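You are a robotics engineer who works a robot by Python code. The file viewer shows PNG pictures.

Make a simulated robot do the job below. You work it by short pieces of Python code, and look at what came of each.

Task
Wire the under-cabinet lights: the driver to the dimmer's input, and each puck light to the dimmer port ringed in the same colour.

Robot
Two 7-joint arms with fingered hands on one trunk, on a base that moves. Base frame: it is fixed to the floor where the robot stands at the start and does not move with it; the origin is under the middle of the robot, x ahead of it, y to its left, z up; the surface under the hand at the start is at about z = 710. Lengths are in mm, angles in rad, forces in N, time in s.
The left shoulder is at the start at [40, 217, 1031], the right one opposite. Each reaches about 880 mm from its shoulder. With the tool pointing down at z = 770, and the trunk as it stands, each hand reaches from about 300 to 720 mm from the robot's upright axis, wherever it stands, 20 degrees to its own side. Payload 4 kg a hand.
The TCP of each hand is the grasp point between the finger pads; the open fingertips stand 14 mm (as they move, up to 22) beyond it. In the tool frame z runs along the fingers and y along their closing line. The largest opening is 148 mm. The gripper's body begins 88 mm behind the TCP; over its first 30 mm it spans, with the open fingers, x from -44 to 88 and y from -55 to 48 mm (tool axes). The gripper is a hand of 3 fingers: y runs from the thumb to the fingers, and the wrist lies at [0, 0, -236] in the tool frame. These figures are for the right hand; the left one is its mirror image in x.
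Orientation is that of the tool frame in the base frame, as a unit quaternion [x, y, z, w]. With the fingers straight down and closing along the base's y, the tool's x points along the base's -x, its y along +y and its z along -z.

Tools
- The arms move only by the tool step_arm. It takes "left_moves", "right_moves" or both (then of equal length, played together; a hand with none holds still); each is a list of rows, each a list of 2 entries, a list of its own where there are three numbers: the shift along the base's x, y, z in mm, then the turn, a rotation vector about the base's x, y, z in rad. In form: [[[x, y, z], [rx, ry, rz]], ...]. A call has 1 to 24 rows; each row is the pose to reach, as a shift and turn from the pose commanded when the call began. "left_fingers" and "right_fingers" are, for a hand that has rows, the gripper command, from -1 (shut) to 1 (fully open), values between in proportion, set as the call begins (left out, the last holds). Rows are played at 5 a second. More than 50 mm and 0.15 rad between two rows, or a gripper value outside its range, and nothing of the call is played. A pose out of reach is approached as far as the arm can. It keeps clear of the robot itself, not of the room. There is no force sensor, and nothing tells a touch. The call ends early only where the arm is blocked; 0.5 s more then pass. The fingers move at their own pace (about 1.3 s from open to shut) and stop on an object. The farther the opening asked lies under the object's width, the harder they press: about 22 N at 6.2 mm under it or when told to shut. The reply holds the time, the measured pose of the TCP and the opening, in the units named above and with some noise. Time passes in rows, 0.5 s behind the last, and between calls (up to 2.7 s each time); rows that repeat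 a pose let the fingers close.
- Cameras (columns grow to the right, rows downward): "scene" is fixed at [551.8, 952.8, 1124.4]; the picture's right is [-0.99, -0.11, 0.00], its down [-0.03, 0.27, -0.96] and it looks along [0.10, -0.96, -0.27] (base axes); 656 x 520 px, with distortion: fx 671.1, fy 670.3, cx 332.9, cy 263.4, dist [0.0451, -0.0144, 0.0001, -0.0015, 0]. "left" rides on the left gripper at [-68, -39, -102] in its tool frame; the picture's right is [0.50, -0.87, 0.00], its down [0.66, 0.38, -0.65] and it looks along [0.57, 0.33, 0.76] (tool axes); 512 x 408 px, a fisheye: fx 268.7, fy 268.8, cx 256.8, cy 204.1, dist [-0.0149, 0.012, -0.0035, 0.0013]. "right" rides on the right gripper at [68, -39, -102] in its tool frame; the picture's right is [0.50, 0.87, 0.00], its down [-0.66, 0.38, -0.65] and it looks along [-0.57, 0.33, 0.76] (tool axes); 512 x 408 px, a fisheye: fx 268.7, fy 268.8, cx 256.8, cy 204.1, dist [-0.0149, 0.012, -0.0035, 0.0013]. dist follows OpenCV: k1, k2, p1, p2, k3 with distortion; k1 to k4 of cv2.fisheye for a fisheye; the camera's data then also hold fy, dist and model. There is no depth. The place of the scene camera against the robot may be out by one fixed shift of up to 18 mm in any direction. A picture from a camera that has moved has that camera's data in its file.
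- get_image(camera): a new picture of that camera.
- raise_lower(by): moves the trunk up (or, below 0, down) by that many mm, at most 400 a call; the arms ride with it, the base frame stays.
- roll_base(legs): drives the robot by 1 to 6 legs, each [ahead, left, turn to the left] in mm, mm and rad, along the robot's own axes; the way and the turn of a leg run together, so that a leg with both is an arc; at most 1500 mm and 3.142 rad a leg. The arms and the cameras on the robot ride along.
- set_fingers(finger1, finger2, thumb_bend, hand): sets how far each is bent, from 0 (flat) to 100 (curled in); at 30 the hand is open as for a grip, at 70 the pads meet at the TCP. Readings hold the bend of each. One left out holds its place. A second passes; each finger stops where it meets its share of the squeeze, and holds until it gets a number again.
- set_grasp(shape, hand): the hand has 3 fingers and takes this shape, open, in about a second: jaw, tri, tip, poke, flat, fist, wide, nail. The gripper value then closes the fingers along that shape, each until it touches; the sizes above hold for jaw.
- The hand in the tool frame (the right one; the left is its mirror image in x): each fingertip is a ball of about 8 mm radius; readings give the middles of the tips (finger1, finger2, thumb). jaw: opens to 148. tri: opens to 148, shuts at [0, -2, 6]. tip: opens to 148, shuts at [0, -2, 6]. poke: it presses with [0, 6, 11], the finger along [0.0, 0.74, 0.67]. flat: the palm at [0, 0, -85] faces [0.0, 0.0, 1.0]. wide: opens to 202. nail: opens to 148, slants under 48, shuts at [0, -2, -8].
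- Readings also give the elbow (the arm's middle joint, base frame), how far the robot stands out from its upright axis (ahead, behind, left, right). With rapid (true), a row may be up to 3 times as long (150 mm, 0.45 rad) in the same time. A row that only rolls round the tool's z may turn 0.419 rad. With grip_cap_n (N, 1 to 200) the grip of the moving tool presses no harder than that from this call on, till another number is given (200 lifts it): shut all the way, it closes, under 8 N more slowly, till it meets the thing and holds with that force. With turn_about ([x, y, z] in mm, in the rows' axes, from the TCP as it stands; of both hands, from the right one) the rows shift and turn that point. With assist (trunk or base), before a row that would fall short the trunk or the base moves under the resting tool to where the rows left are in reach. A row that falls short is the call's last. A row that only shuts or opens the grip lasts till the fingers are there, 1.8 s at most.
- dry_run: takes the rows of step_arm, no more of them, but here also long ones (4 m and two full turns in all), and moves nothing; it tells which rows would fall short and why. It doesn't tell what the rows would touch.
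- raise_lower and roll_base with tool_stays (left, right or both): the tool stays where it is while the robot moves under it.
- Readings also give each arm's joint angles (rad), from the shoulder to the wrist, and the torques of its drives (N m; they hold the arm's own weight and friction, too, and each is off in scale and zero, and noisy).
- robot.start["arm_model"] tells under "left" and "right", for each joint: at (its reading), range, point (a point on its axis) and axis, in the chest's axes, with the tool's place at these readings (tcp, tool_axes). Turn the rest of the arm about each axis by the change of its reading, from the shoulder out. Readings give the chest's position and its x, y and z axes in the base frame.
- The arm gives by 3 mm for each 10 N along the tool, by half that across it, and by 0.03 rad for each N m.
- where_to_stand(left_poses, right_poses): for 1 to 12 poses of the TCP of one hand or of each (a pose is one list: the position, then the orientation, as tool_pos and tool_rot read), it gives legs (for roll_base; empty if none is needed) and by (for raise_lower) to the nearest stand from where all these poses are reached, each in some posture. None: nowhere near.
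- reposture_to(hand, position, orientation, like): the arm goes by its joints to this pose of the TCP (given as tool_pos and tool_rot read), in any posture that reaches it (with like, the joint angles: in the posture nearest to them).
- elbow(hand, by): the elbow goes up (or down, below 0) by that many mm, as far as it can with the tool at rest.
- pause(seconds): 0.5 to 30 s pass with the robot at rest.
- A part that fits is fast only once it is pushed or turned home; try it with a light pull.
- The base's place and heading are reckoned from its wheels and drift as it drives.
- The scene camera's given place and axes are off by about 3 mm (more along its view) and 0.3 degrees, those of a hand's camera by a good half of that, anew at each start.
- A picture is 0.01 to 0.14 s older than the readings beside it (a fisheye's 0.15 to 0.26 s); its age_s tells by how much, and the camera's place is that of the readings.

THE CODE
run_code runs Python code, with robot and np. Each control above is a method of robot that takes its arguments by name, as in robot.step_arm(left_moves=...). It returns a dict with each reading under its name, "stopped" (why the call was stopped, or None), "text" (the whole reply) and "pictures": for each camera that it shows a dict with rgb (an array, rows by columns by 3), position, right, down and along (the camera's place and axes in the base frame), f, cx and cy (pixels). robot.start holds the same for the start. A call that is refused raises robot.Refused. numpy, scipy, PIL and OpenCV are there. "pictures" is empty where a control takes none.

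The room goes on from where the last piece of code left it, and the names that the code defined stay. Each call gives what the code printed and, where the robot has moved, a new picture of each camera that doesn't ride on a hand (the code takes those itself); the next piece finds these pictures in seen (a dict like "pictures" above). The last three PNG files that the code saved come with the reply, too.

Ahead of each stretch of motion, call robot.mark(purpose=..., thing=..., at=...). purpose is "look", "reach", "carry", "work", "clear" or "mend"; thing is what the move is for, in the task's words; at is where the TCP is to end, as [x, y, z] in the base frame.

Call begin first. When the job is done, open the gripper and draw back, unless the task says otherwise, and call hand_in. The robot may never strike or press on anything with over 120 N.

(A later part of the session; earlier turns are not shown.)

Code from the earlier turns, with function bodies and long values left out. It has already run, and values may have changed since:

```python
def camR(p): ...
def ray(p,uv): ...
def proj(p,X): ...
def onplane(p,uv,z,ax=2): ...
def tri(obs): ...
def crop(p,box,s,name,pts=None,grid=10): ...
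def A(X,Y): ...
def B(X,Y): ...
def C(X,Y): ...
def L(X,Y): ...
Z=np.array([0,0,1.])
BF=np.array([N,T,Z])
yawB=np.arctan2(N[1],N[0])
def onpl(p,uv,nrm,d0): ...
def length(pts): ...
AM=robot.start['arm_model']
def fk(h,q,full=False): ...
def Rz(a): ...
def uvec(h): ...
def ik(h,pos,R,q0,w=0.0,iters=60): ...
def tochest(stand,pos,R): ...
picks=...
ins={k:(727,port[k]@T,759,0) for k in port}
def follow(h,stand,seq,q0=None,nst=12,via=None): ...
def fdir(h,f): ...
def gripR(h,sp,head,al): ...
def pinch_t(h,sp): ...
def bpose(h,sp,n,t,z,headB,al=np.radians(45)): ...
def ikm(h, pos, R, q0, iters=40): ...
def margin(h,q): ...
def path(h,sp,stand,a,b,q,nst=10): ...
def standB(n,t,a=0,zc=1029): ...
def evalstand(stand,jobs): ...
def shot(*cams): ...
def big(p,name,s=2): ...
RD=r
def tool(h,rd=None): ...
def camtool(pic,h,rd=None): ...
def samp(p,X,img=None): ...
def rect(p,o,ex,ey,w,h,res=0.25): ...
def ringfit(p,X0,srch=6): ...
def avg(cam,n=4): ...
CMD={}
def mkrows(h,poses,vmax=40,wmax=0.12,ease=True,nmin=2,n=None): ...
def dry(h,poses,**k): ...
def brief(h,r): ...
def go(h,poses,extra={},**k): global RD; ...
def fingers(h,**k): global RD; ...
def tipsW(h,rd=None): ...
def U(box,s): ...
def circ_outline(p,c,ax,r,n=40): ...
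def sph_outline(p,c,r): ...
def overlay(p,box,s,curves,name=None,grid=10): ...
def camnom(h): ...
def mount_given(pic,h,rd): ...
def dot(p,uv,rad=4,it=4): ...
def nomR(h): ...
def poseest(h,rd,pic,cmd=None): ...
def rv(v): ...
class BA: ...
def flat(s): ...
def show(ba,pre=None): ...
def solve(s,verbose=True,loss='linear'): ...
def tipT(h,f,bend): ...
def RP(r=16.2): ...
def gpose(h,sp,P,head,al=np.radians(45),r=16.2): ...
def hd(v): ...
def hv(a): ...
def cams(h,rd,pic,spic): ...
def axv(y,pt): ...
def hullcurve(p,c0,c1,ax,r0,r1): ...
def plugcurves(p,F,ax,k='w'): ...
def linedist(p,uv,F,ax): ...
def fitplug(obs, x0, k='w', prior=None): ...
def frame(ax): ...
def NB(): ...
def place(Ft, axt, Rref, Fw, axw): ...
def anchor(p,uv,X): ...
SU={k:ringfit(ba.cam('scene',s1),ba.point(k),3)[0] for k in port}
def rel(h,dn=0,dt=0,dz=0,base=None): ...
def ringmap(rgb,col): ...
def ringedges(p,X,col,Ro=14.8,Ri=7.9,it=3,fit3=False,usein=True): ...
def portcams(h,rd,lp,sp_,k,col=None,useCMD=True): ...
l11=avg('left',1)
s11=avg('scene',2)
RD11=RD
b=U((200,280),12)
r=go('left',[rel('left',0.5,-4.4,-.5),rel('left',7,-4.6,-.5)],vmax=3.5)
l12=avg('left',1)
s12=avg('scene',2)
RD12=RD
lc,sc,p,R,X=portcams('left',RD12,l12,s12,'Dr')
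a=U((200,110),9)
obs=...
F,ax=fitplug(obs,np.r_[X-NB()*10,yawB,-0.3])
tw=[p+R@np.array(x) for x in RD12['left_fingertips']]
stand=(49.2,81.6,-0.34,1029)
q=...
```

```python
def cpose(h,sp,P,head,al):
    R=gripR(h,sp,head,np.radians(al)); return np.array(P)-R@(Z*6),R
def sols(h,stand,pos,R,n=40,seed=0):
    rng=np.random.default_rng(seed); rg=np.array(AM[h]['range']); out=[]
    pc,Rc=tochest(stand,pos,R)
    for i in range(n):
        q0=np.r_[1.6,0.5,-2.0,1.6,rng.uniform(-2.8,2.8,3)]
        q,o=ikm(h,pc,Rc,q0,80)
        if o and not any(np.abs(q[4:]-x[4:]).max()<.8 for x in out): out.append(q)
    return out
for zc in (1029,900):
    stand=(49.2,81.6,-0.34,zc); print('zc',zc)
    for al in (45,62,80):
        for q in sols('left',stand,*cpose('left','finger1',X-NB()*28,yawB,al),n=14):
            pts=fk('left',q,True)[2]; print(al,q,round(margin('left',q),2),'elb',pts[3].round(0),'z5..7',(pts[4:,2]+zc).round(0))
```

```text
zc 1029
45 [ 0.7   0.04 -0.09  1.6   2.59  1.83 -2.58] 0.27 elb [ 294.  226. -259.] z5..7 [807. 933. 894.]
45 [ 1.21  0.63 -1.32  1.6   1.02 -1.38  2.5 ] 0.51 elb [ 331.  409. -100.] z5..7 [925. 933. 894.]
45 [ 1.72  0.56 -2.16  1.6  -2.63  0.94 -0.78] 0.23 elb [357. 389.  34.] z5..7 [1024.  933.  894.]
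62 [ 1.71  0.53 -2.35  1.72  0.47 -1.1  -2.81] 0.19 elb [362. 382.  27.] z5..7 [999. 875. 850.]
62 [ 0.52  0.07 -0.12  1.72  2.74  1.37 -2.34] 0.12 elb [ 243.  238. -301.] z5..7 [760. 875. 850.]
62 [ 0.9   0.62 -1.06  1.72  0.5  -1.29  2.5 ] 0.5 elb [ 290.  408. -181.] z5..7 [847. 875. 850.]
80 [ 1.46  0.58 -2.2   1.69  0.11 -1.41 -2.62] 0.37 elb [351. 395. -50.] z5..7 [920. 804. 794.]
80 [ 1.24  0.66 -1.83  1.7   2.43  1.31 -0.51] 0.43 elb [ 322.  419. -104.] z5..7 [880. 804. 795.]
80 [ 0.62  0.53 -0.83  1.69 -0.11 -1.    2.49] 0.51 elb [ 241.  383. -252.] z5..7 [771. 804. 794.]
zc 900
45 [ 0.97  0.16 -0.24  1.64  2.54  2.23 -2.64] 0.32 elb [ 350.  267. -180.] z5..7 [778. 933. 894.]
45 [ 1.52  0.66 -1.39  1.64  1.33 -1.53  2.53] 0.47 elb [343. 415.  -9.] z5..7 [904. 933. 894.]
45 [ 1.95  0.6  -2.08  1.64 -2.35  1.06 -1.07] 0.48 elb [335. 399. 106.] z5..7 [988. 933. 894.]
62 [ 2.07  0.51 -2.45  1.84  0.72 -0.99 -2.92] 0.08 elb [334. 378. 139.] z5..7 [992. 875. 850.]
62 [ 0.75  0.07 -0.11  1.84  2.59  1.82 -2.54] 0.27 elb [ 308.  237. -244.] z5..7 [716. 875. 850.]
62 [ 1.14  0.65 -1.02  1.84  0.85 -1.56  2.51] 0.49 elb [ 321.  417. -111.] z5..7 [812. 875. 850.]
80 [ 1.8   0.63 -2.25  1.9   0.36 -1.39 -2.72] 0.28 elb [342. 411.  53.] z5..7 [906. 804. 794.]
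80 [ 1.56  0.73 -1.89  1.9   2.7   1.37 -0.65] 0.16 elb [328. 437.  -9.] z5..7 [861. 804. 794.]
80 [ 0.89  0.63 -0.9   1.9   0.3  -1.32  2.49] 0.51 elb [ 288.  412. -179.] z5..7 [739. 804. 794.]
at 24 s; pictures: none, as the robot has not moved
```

```python
def track(h,sp,stand,a,b,q,nst=10):
    ok=True
    for s in np.linspace(0,1,nst+1)[1:]:
        v=np.array(a)*(1-s)+np.array(b)*s
        pc,Rc=tochest(stand,*bpose(h,sp,*v[:4],al=np.radians(v[4]))); q,o=ikm(h,pc,Rc,q,60); ok&=o
    return q,ok
qf=np.array([1.55,0.55,-2.0,1.65,0.6,-1.2,-0.8])
for zc in (1029,1090):
  stand=(49.2,81.6,-0.34,zc); print('zc',zc)
  for h,mid,ks in [('left',(640,320,790,0,55),['M2','Pr','Pg','Dr','Dg','Din','Drv','K1','N1']),('right',(640,-120,790,0,55),['F1','F2','Pb','Drv','Din','Db','Dg','N1'])]:
    q,o=ikm(h,*tochest(stand,*bpose(h,'thumb',*mid[:4],al=np.radians(mid[4]))),qf,100); print(h,o,q)
    for k in ks:
        v={**ins,**picks}[k]
        q2,ok=track(h,'thumb',stand,mid,(*v,45),q); s_=f"  {k} {int(ok)} m{margin(h,q2):.2f} {q2} ez{fk(h,q2,True)[2][3,2]+zc:.0f}"
        if k in ins:
            q3,ok=track(h,'thumb',stand,(*v,45),(*v,78),q2,6); s_+=f" | {int(ok)} m{margin(h,q3):.2f} {q3} ez{fk(h,q3,True)[2][3,2]+zc:.0f}"
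        print(s_)
```

```text
zc 1029
left True [ 1.67  0.8  -2.05  2.03  0.74 -1.28 -1.06]
  M2 1 m0.56 [ 1.54  0.55 -2.    1.75  1.4  -1.91 -0.32] ez1010
  Pr 1 m0.53 [ 1.65  0.86 -2.04  1.39  1.2  -0.66 -2.01] ez1037 | 1 m0.98 [ 1.02  0.97 -1.44  1.54 -0.23 -0.68 -1.12] ez914
  Pg 1 m0.18 [ 1.39  0.97 -1.59  1.05  1.64 -0.69 -2.82] ez989 | 1 m0.95 [ 0.69  0.98 -0.79  1.22  0.14 -0.12 -2.05] ez873
  Dr 1 m0.53 [ 1.65  0.56 -2.04  1.52  1.06 -0.97 -1.45] ez1045 | 1 m0.69 [ 1.31  0.64 -1.88  1.66  0.09 -1.27 -0.84] ez942
  Dg 1 m0.55 [ 1.64  0.45 -2.01  1.5   1.08 -1.06 -1.37] ez1042 | 1 m0.62 [ 1.34  0.51 -1.94  1.64  0.19 -1.39 -0.77] ez946
  Din 1 m0.58 [ 1.6   0.18 -1.96  1.34  1.16 -1.19 -1.28] ez1031 | 1 m0.55 [ 1.39  0.2  -2.02  1.49  0.4  -1.55 -0.66] ez952
  Drv 1 m0.16 [ 1.44 -0.24 -1.7   0.82  1.14 -1.31 -1.46] ez981 | 1 m0.22 [ 1.2  -0.18 -1.74  1.03  0.3  -1.47 -0.93] ez898
  K1 1 m0.34 [ 1.54  0.89 -2.    1.61 -1.42  1.77 -2.67] ez1012
  N1 1 m0.36 [ 1.63 -0.02 -2.12  1.87  2.51 -2.2   1.1 ] ez1039
right True [ 1.67  0.75 -2.05  2.02  0.76 -1.31 -1.02]
  F1 1 m0.48 [ 1.56  0.32 -2.09  1.22  2.35 -2.31  0.51] ez1014
  F2 1 m0.46 [ 1.6   0.38 -2.11  1.44  2.38 -2.31  0.67] ez1025
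  Pb 1 m0.53 [ 1.65  0.75 -2.04  1.48  1.09 -0.79 -1.74] ez1041 | 1 m0.89 [ 1.17  0.87 -1.67  1.62 -0.12 -0.93 -1.  ] ez927
  Drv 1 m0.56 [ 1.64  0.4  -2.01  1.48  1.1  -1.08 -1.35] ez1041 | 1 m0.61 [ 1.36  0.45 -1.96  1.62  0.23 -1.43 -0.75] ez947
  Din 1 m0.43 [ 1.57  0.03 -1.93  1.2   1.21 -1.22 -1.29] ez1022 | 1 m0.45 [ 1.37  0.05 -2.01  1.36  0.45 -1.56 -0.67] ez947
  Db 1 m0.27 [ 1.47 -0.13 -1.76  0.99  1.17 -1.31 -1.39] ez991 | 1 m0.31 [ 1.26 -0.09 -1.83  1.17  0.37 -1.52 -0.84] ez913
  Dg 1 m0.08 [ 1.42 -0.33 -1.68  0.68  1.14 -1.27 -1.52] ez978 | 1 m0.15 [ 1.17 -0.25 -1.7   0.93  0.25 -1.43 -0.98] ez894
  N1 1 m0.43 [ 1.59  0.28 -2.11  2.08  0.92 -0.43 -2.38] ez1024
zc 1090
left True [ 1.52  0.77 -2.04  1.95  0.58 -1.25 -1.  ]
  M2 1 m0.65 [ 1.36  0.54 -1.91  1.65  1.24 -1.89 -0.36] ez1012
  Pr 1 m0.52 [ 1.52  0.82 -2.04  1.31  1.03 -0.55 -1.92] ez1065 | 1 m1.13 [ 0.82  0.88 -1.26  1.39 -0.47 -0.59 -1.07] ez925
  Pg 1 m0.08 [ 1.22  0.92 -1.47  0.95  1.61 -0.6  -2.93] ez1010 | 1 m0.60 [ 0.6   0.85 -0.68  1.04  0.28  0.03 -2.4 ] ez895
  Dr 1 m0.52 [ 1.53  0.53 -2.04  1.45  0.91 -0.91 -1.4 ] ez1066 | 1 m0.72 [ 1.16  0.59 -1.85  1.52 -0.07 -1.21 -0.78] ez959
  Dg 1 m0.54 [ 1.52  0.42 -2.02  1.42  0.95 -1.   -1.32] ez1062 | 1 m0.65 [ 1.21  0.46 -1.92  1.49  0.04 -1.33 -0.73] ez962
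  Din 1 m0.56 [ 1.48  0.15 -1.97  1.26  1.04 -1.13 -1.26] ez1047 | 1 m0.56 [ 1.25  0.17 -2.01  1.34  0.25 -1.47 -0.65] ez964
  Drv 1 m0.11 [ 1.31 -0.29 -1.7   0.68  1.   -1.19 -1.51] ez1001 | 1 m0.16 [ 1.07 -0.24 -1.73  0.81  0.09 -1.31 -0.92] ez921
  K1 1 m0.29 [ 1.41  0.84 -1.99  1.5  -1.43  1.69 -2.71] ez1037
  N1 1 m0.40 [ 1.44 -0.   -2.11  1.77  2.4  -2.31  1.15] ez1028
right True [ 1.52  0.73 -2.04  1.95  0.61 -1.28 -0.97]
  F1 1 m0.55 [ 1.39  0.3  -1.96  1.1   2.18 -2.31  0.48] ez1016
  F2 1 m0.52 [ 1.44  0.36 -2.05  1.33  2.23 -2.27  0.62] ez1032
  Pb 1 m0.53 [ 1.53  0.72 -2.04  1.4   0.93 -0.7  -1.66] ez1066 | 1 m0.99 [ 1.01  0.8  -1.58  1.47 -0.31 -0.87 -0.93] ez944
  Drv 1 m0.55 [ 1.52  0.37 -2.02  1.4   0.96 -1.02 -1.31] ez1060 | 1 m0.63 [ 1.22  0.41 -1.94  1.47  0.08 -1.36 -0.71] ez963
  Din 1 m0.40 [ 1.45  0.   -1.94  1.11  1.08 -1.16 -1.29] ez1037 | 1 m0.41 [ 1.23  0.01 -2.    1.19  0.29 -1.47 -0.68] ez958
  Db 1 m0.24 [ 1.34 -0.16 -1.75  0.88  1.02 -1.22 -1.42] ez1006 | 1 m0.27 [ 1.11 -0.13 -1.8   0.98  0.17 -1.39 -0.85] ez928
  Dg 0 m0.03 [ 1.27 -0.37 -1.6   0.5   0.93 -1.14 -1.62] ez995 | 1 m0.07 [ 1.05 -0.33 -1.7   0.68  0.04 -1.25 -0.95] ez921
  N1 1 m0.44 [ 1.44  0.27 -2.13  1.98  0.82 -0.42 -2.43] ez1028
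at 24 s; pictures: none, as the robot has not moved
```

```python
robot.mark(purpose='mend',thing='plug in the dimmer port ringed red',at=rel('left',3,0,-9)[0].round().tolist())
fingers('left',finger1=26,thumb_bend=63)
r=go('left',[rel('left',1,0,-5),rel('left',3,.5,-9.5)],vmax=3)
print(r['left_joint torques'],r['left_fingertips']); print(tipsW('left')@BF.T)
l13=avg('left',1); s13=avg('scene',2); RD13=RD
crop(l13,(190,120,310,240),9,'a.png'); crop(s13,(190,270,295,360),11,'c.png')
```

```text
[25.0, 71.0, 63.0] [[-76.4, 44.0, 4.0], [4.9, 0.4, 6.4], [0.7, -20.6, 6.0]] None
left stopped None pos [781.8  33.3 758. ] err(n,t,z) [-0.71  0.49  0.27] roterr [-4.71 -2.64 -0.4 ] q [1.641, 0.478, -2.012, 1.496, -2.63, 1.187, -0.848] bend [26.0, 72.0, 63.0]
[13.72, 0.06, 9.76, -1.13, -0.86, -0.36, 0.01] [[-74.6, 43.8, 4.3], [2.8, -0.6, 5.5], [0.7, -20.6, 6.0]]
[[791.96 302.76 813.56]
 [728.26 291.37 752.11]
 [726.03 272.28 746.15]]
at 26 s; pictures: scene, a.png, c.png
```

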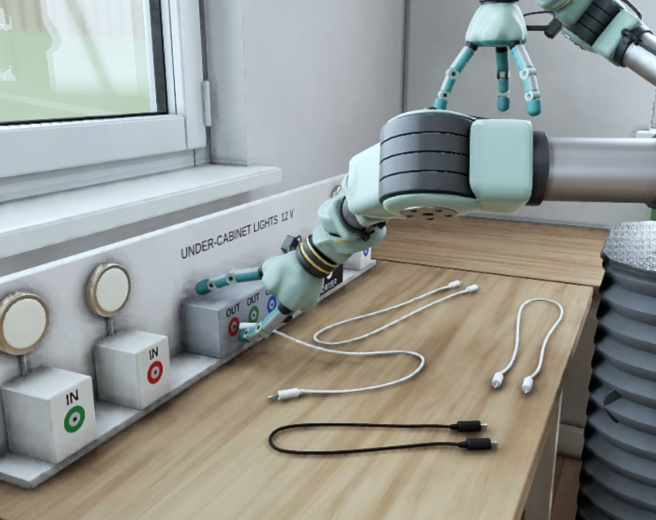

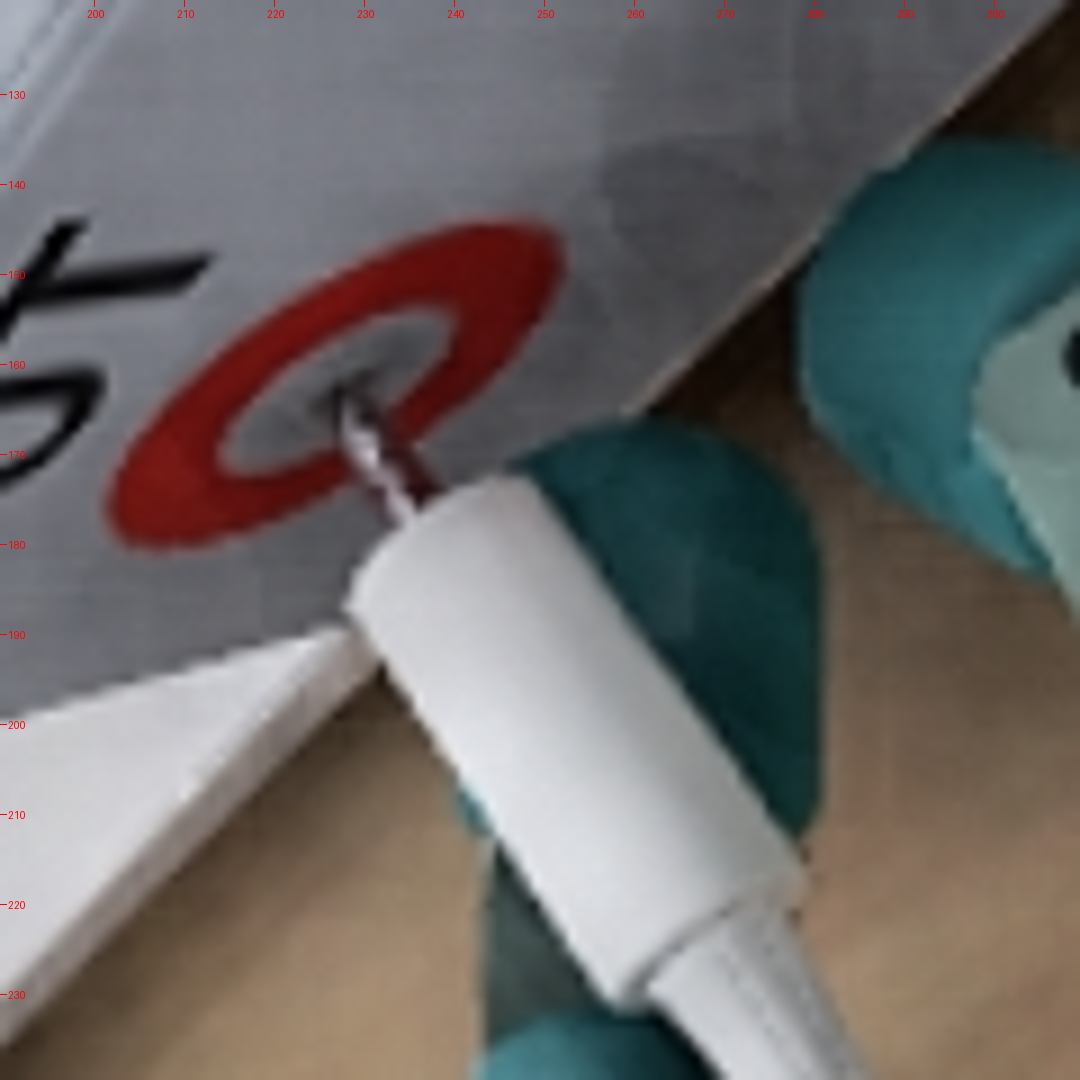

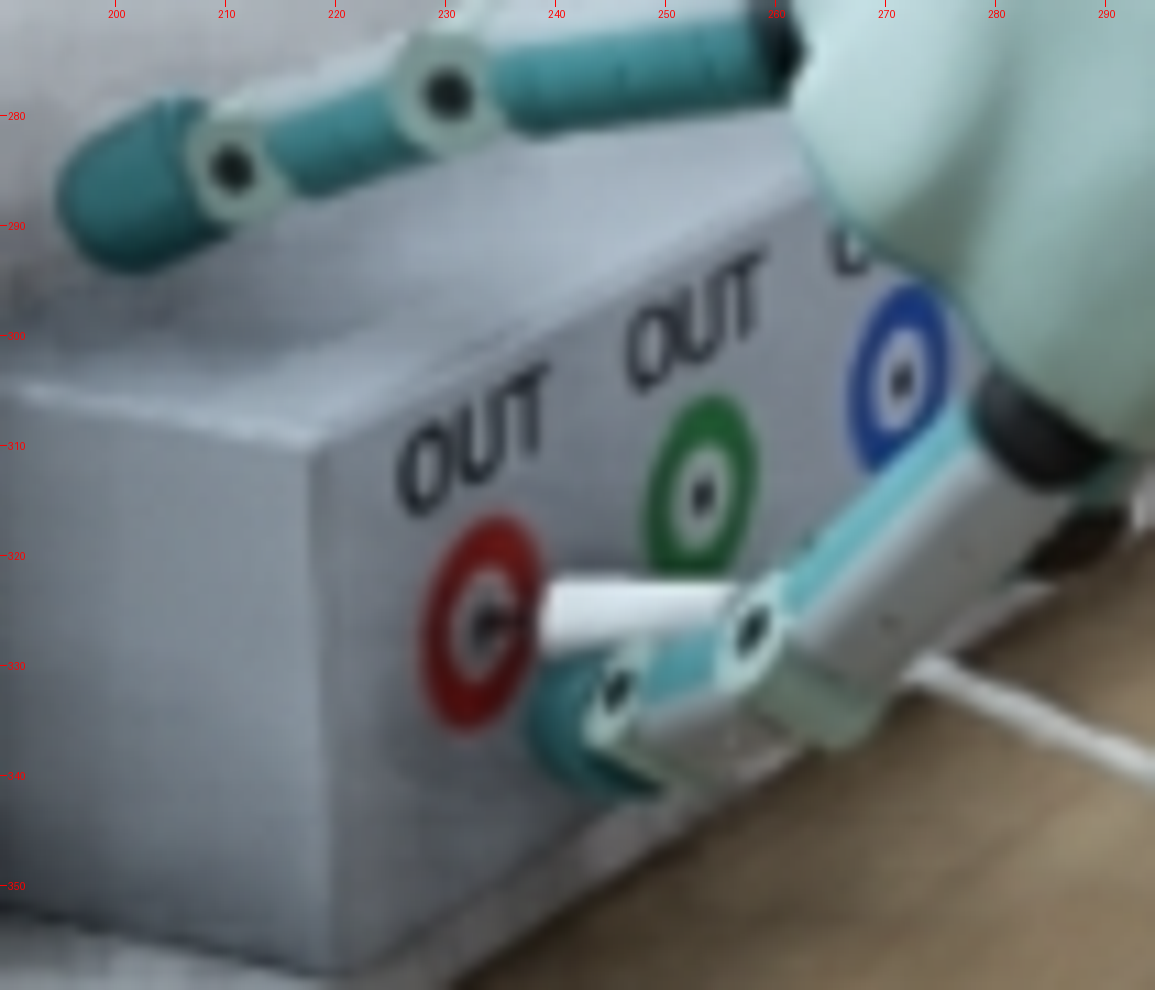

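```python
lc,sc,p,R,X=portcams('left',RD13,l13,s13,'Dr')
a=U((190,120),9); b=U((190,270),11)
obs=[(lc,'axis',a(346,392),.5),(lc,'f',a(437,538),.7),(lc,'r',a(710,945),.7),(lc,'side',a(365,640),.4),(lc,'side',a(585,970),.4),(lc,'side',a(550,505),.4),(lc,'side',a(785,840),.5),
     (sc,'f',b(558,618),.7),(sc,'axis',SU['Dr'],.3),(sc,'side',b(570,578),.4),(sc,'side',b(720,585),.4),(sc,'side',b(560,657),.6)]
F,ax=fitplug(obs,np.r_[X-NB()*10,yawB,-0.1])
print('F-port',BF@(F-X),'tip',BF@(F+14*ax-X))
tw=[p+R@np.array(x) for x in RD13['left_fingertips']]
for x in tw[1:]: print('tip rel',frame(ax).T@(x-F), BF@(x-X))
overlay(sc,(222,310,282,345),18,plugcurves(sc,F,ax)+[sph_outline(sc,x,8) for x in tw],'b.png')
overlay(lc,(200,140,310,250),9,plugcurves(lc,F,ax)+[sph_outline(lc,x,8) for x in tw],'a.png')
big(l13,'c.png')
```

```text
ring [227.15 163.09] [14.78  7.64] 138 0.18
cam shift [ 0.79 -0.55 -0.07]
F [733.26 293.66 763.5 ] yawB 6.0 pitch -6.2 sd [0.26 0.2  0.24] [0.85 0.95] res [-1.1  0.5  0.5 -0.4 -0.5  2.   0.4  0.6  1.1 -0.   0.5  1.1  0.2 -0.7
 -1.2]
F-port [-10.95  -1.56   1.58] tip [ 2.9  -0.11  0.07]
tip rel [ -2.92  -2.26 -11.81] [-14.86  -4.25  -9.85]
tip rel [ -6.48 -20.99 -18.23] [-17.11 -23.31 -15.86]
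at 26 s; pictures: b.png, a.png, c.png
```

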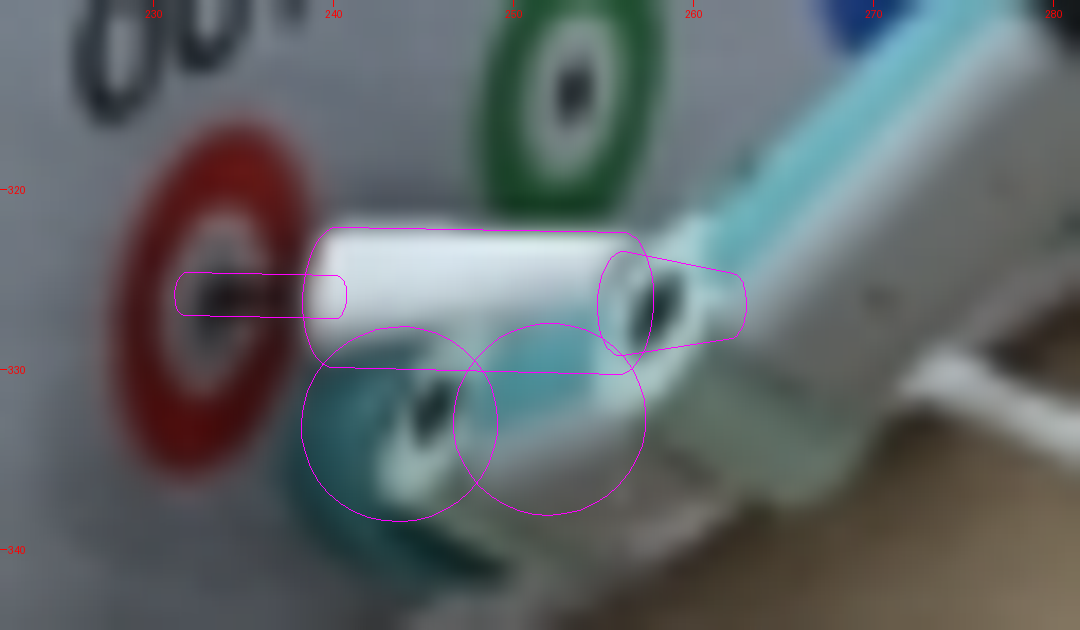

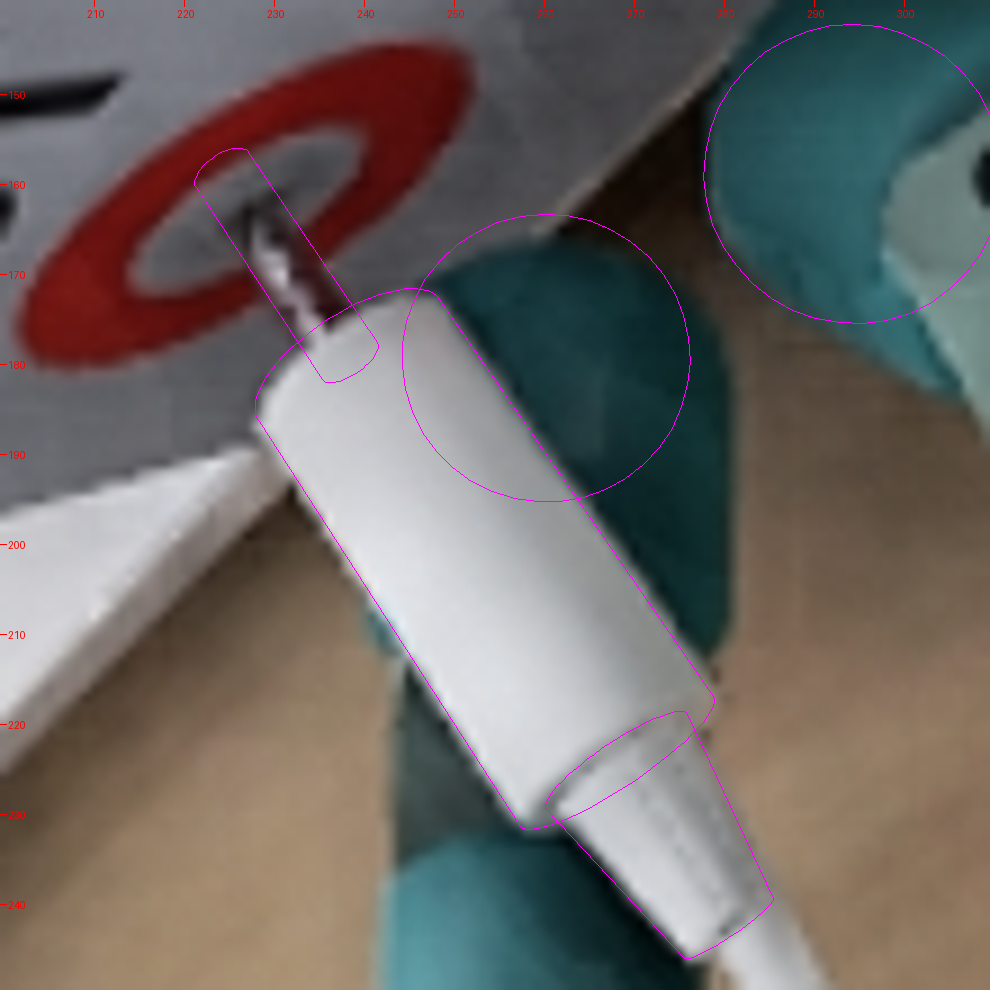

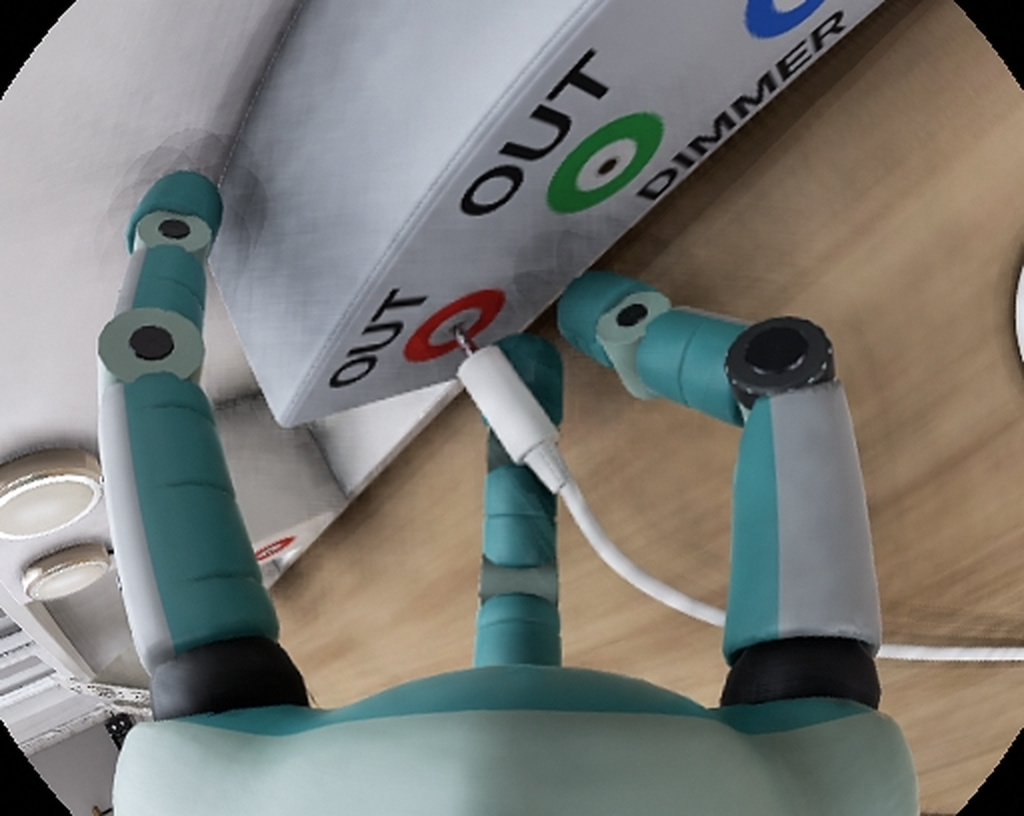

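```python
r=go('left',[rel('left',1,-14,-2)],vmax=4)
print(r['left_joint torques'],r['left_fingertips']); print(tipsW('left')@BF.T)
l14=avg('left',1); s14=avg('scene',2); RD14=RD
crop(l14,(170,130,320,280),7,'a.png'); crop(s14,(190,270,295,360),11,'c.png')
```

```text
left stopped None pos [779.   20.8 755.4] err(n,t,z) [-0.26  1.76 -0.33] roterr [-4.71 -2.64 -0.4 ] q [1.634, 0.447, -2.009, 1.478, -2.632, 1.199, -0.84] bend [26.0, 72.0, 63.0]
[14.31, -0.51, 8.82, -0.53, -0.86, -0.05, 0.08] [[-74.6, 43.8, 4.3], [2.1, 0.2, 5.1], [0.7, -20.6, 6.0]]
[[793.46 290.03 810.96]
 [730.15 279.06 750.49]
 [727.52 259.56 743.55]]
at 28 s; pictures: scene, a.png, c.png
```

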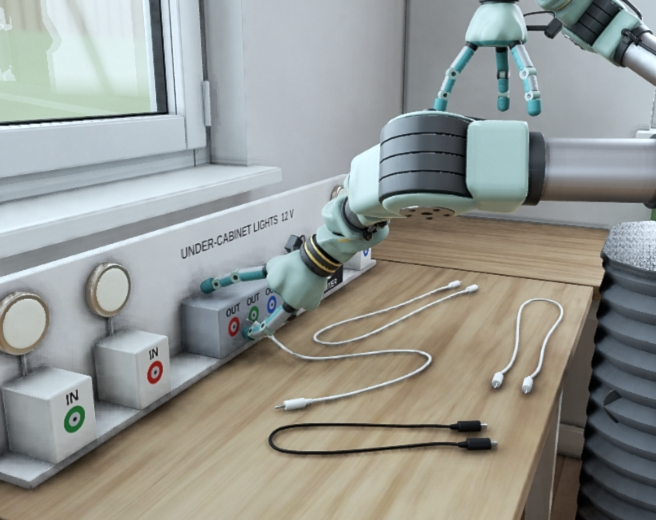

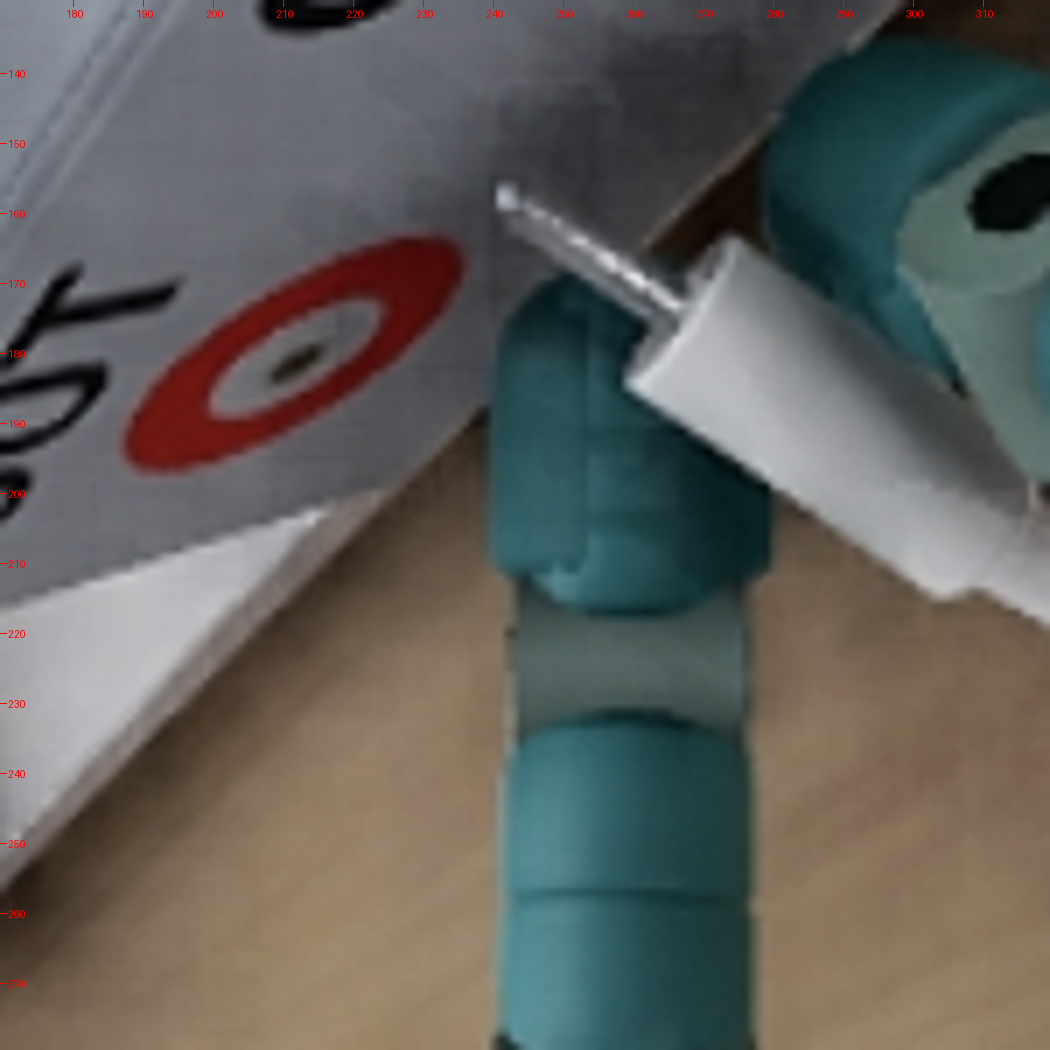

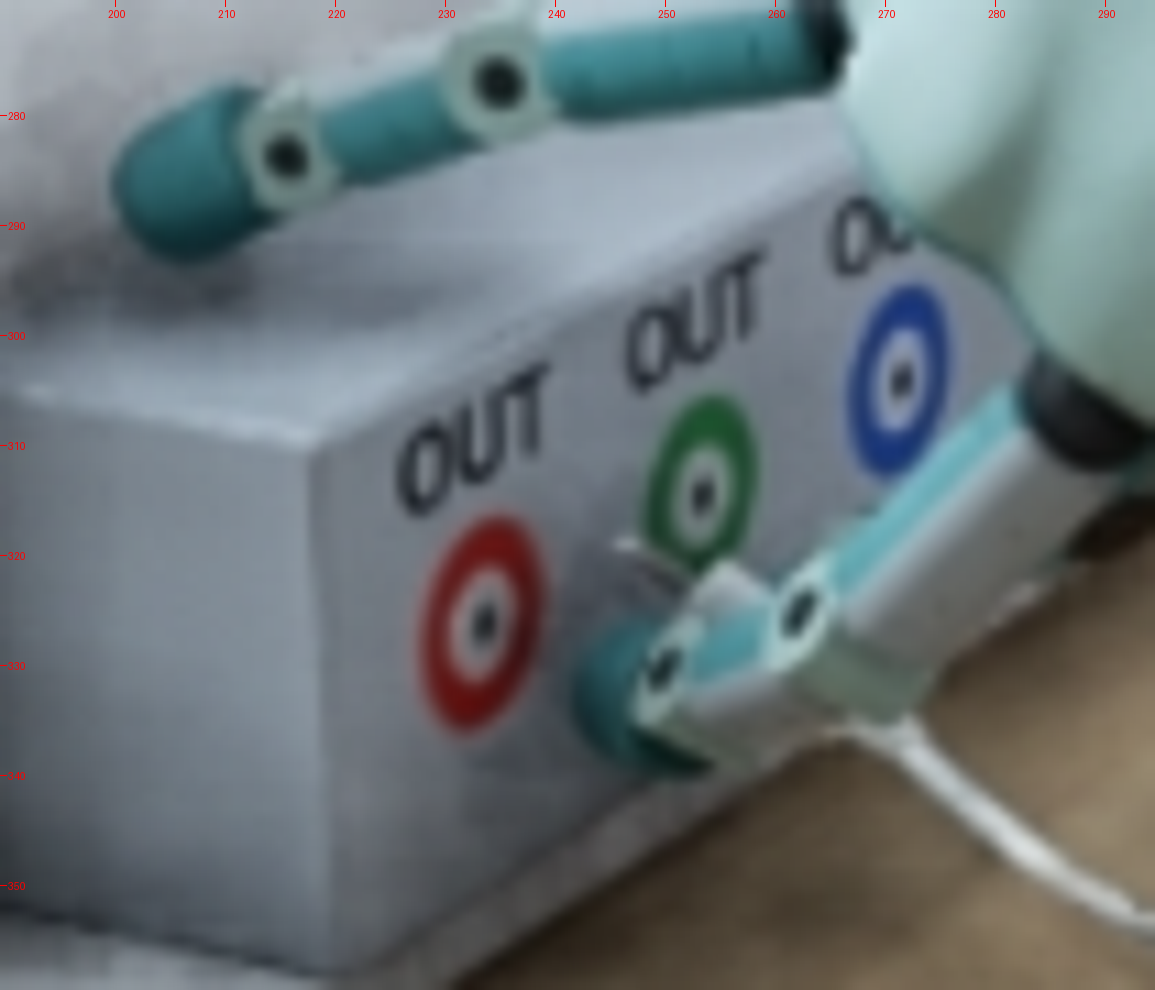

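```python
tg=rel('left',-85,25,-21)
robot.mark(purpose='mend',thing='plug of the cable for the red puck light',at=tg[0].round().tolist())
r=go('left',[rel('left',-55,12,2),tg],vmax=14)
print(tipsW('left')@BF.T)
l15=avg('left',1); big(l15,'a.png')
```

```text
left stopped None pos [706.1  72.1 735.5] err(n,t,z) [-0.96  1.28  0.77] roterr [-4.71 -2.64 -0.4 ] q [1.646, 0.595, -2.086, 1.855, -2.866, 1.361, -0.656] bend [26.0, 72.0, 63.0]
[[707.69 314.31 791.06]
 [644.38 303.34 730.59]
 [641.75 283.84 723.65]]
at 31 s; pictures: scene, a.png
```

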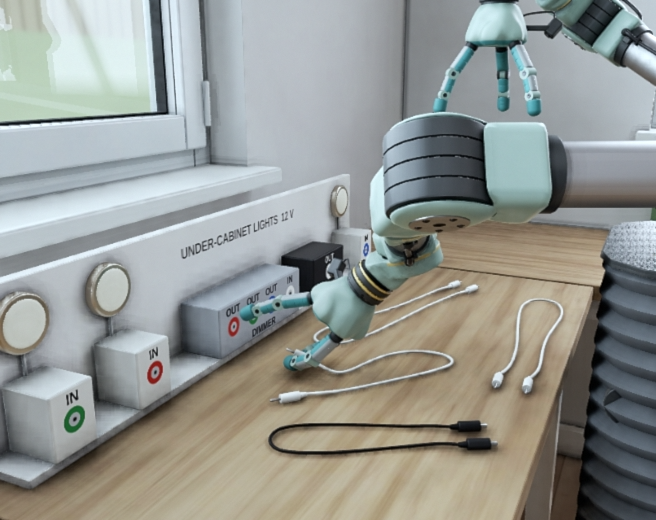

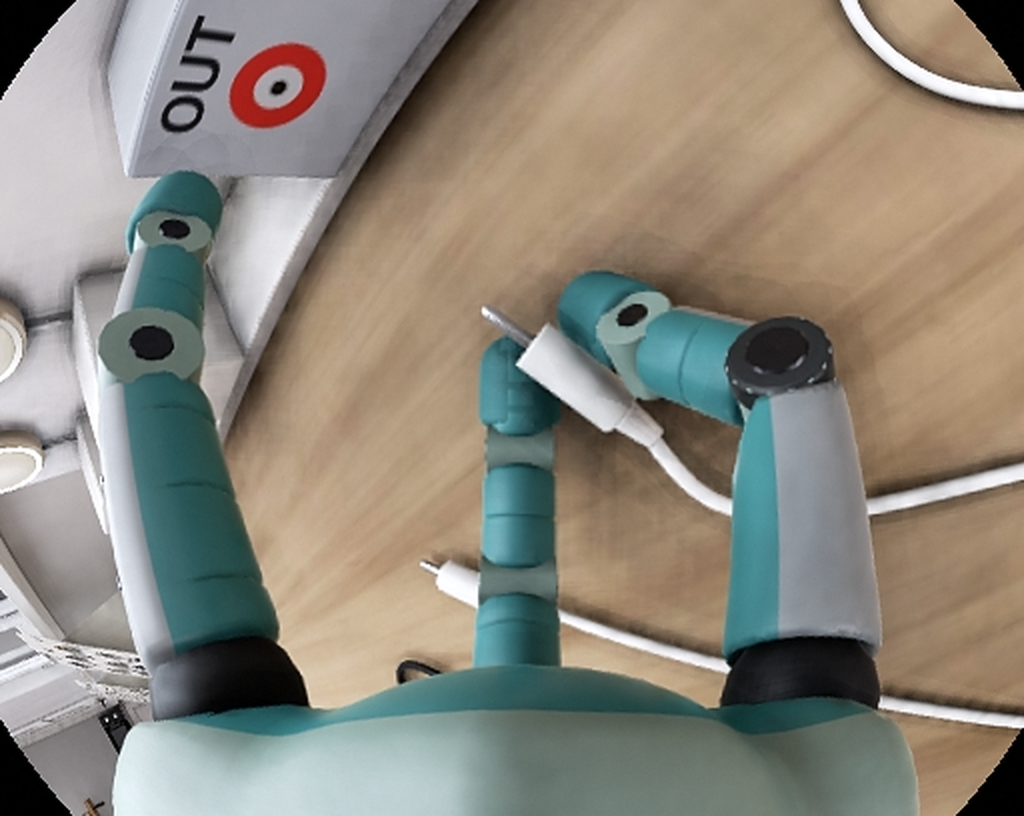

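```python
fingers('left',finger2=61,thumb_bend=61)
R_=gripR('left','finger1',yawB+.17,np.radians(40))
tg=(rel('left',-25,10,110)[0],R_)
robot.mark(purpose='mend',thing='plug of the cable for the red puck light',at=tg[0].round().tolist())
l16=avg('left',1); s16=avg('scene',2); RD16=RD
big(l16,'a.png'); crop(s16,(240,320,360,420),9,'b.png')
dry('left',[(rel('left',0,0,30)[0],R_),tg])
```

```text
[26.0, 63.0, 61.0] [[-74.6, 43.8, 4.3], [18.3, 11.0, 5.5], [0.4, -25.2, 5.9]] None
4 every row is in reach
left fingertips at the last pose, as now bent (base frame): [[754.0, 77.0, 898.0], [685.0, 108.0, 835.0], [677.0, 68.0, 832.0]]
at 32 s; pictures: scene, a.png, b.png
```

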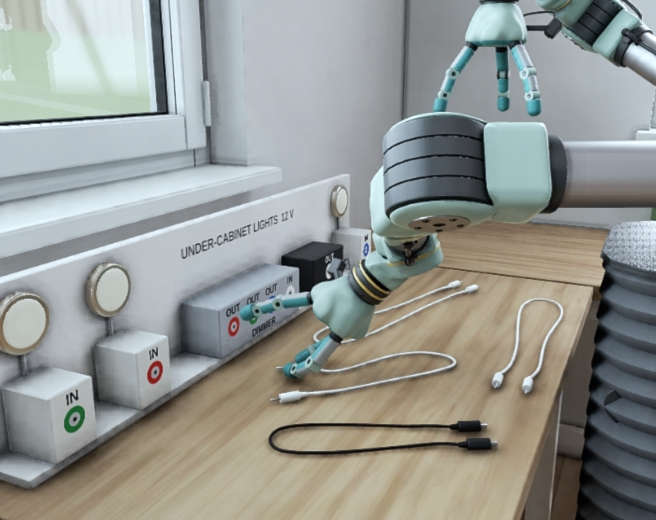

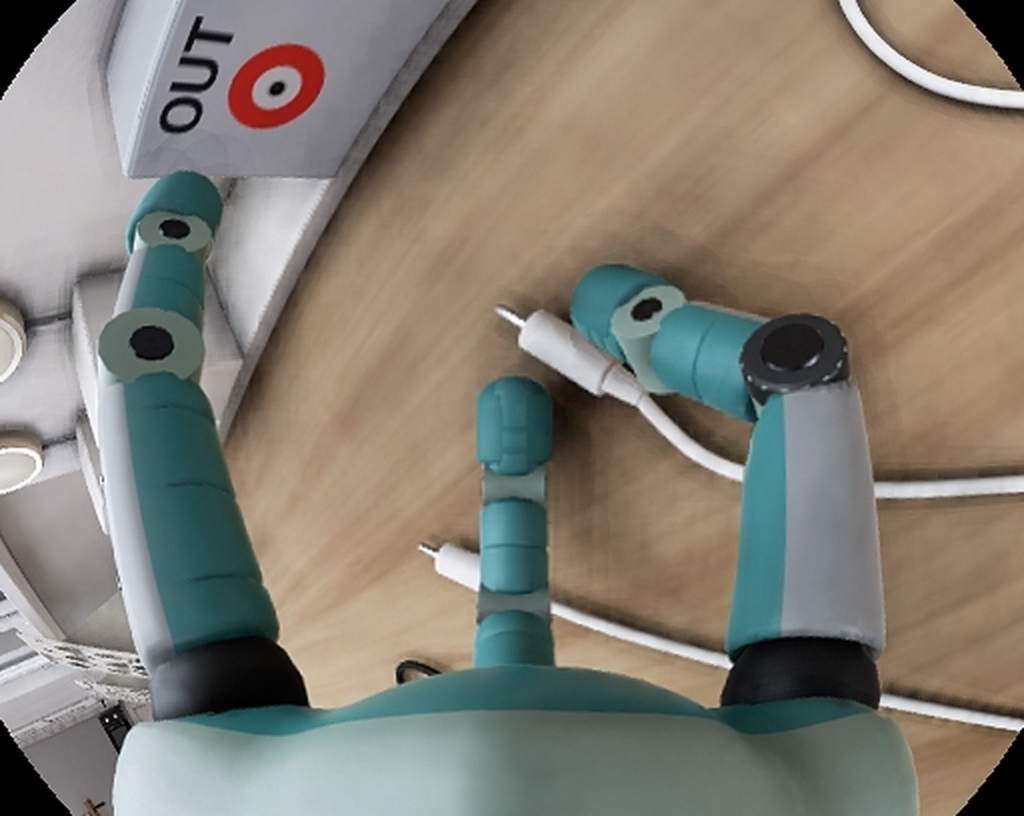

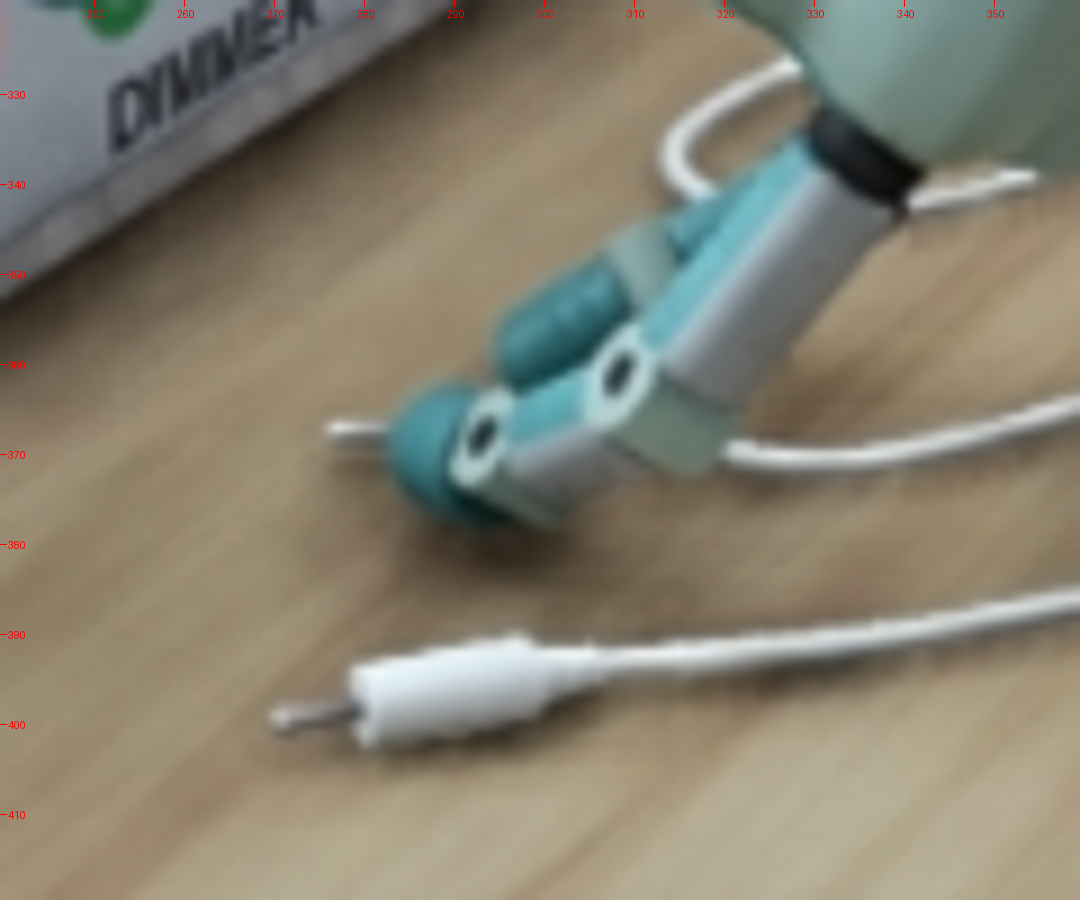

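```python
lc,sc,p,R=cams('left',RD16,l16,s16)
crop(l16,(230,135,340,225),10,'a.png')
stand=(49.2,81.6,-0.34,1029)
def toworld(pc):
    return Rz(stand[2])@(pc+np.array([5,0,0]))+np.array([stand[0],stand[1],stand[3]])
A_=bpose('left','finger1',590,330,850,10,np.radians(35)); B_=bpose('left','thumb',600,290,830,25,np.radians(45))
qa,o=ikm('left',*tochest(stand,*A_),RD['left_joint angles']); qb,o2=ikm('left',*tochest(stand,*B_),[1.67,0.7,-2.05,1.9,0.9,-1.4,-0.9]); print(qa,o,qb,o2)
for s_ in np.linspace(0,1,9):
    pp,Rr_,pts,_=fk('left',qa+(qb-qa)*s_,True); print(BF@toworld(pp),BF@toworld(pp+Rr_@camnom('left')))
```

```text
[ 1.98  0.76 -2.07  2.02 -2.43  1.4  -0.93] True [ 1.82  0.54 -2.    2.02  1.48 -1.82 -0.55] True
[593.38 330.6  859.75] [579.3 259.3 965.9]
[540.66 227.7  836.59] [548.37 201.25 962.25]
[502.43 133.25 866.77] [534.86 160.71 988.2 ]
[506.6   70.75 927.47] [ 548.76  148.93 1020.52]
[554.64  55.06 977.84] [ 580.13  167.95 1034.02]
[618.71  85.91 985.45] [ 605.64  209.65 1018.15]
[659.52 149.08 946.73] [604.97 259.75 983.15]
[652.2  223.63 886.95] [575.16 304.08 951.32]
[601.54 290.73 840.22] [532.41 333.53 939.91]
at 32 s; pictures: a.png
```

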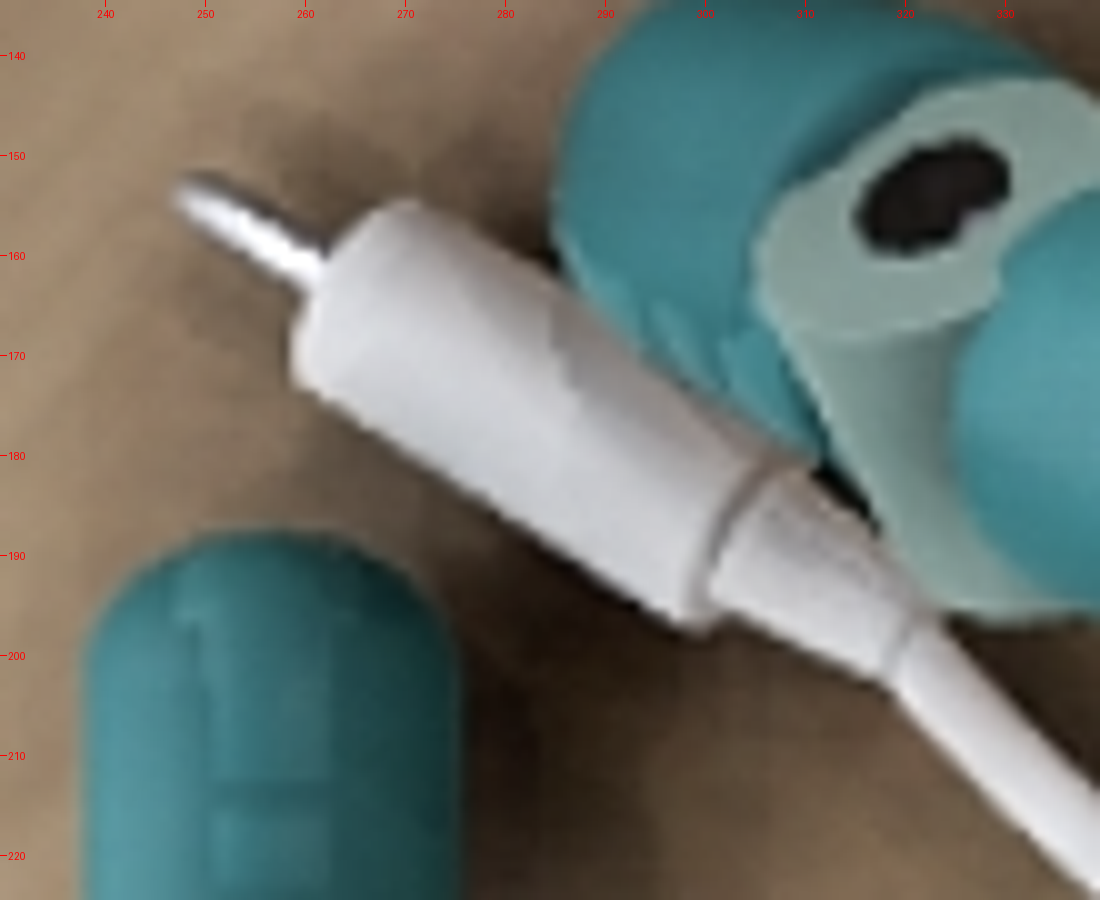

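```python
a=U((230,135),10); b=U((240,320),9)
obs=[(lc,'tip',a(178,188),.7),(lc,'f',a(355,290),.6),(lc,'r',a(745,545),.6),(lc,'side',a(320,395),.4),(lc,'side',a(670,620),.4),(lc,'side',a(450,222),.4),(sc,'tip',b(327,432),.5)]
FM1,axM1=fitplug(obs,np.r_[BF.T@[655,300,716],yawB+.5,0],prior=lambda x:np.array([(x[2]-716.1)/.5,x[4]/.02]))
hB=np.degrees(hd(axM1)-yawB); PB=BF@(FM1-axM1*18); print(hB,PB)
for hA,aA,zB,hB_ in [(-25,45,800,hB),(-35,50,800,hB),(-30,45,820,5),(-15,45,800,10)]:
    A_=bpose('left','finger1',625,290,830,hA,np.radians(aA)); B_=bpose('left','thumb',PB[0]-20,PB[1]-10,zB,hB_,np.radians(45))
    qa,o=ikm('left',*tochest(stand,*A_),RD['left_joint angles']); qb,o2=ikm('left',*tochest(stand,*B_),[1.67,0.7,-2.05,1.9,0.9,-1.4,-0.9])
    P_=np.array([BF@toworld(fk('left',qa+(qb-qa)*s_)[0]) for s_ in np.linspace(0,1,17)])
    print(qa,o,qb,o2,P_.min(0),P_.max(0))
```

```text
F [652.79 302.31 716.24] yawB 25.0 pitch -0.0 sd [0.27 0.22 0.39] [0.65 0.94] res [-0.4 -1.   1.   0.8  0.2 -1.1  0.4 -0.5  0.8 -0.2  0.1  0.3 -0. ]
24.984021421743304 [636.47 294.71 716.24]
[ 1.86  0.87 -2.06  1.94 -2.36  0.79 -1.31] True [ 1.75  0.51 -2.01  1.93  1.39 -1.78 -0.58] True [569.67 101.11 810.19] [692.44 289.28 976.29]
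[ 1.82  0.94 -2.06  1.91 -2.21  0.55 -1.52] True [ 1.75  0.51 -2.01  1.93  1.39 -1.78 -0.58] True [595.36 136.26 810.19] [698.82 289.54 981.19]
[ 1.85  0.89 -2.05  1.91 -2.23  0.71 -1.48] True [ 1.81  0.67 -2.03  2.04  1.18 -1.43 -1.02] True [576.38 131.82 830.26] [669.21 289.15 976.  ]
[ 1.87  0.81 -2.08  1.99 -2.55  0.97 -1.06] True [ 1.76  0.63 -2.02  2.02  1.19 -1.52 -0.89] True [533.84  90.85 810.21] [665.28 289.56 957.54]
at 32 s; pictures: none, as the robot has not moved
```

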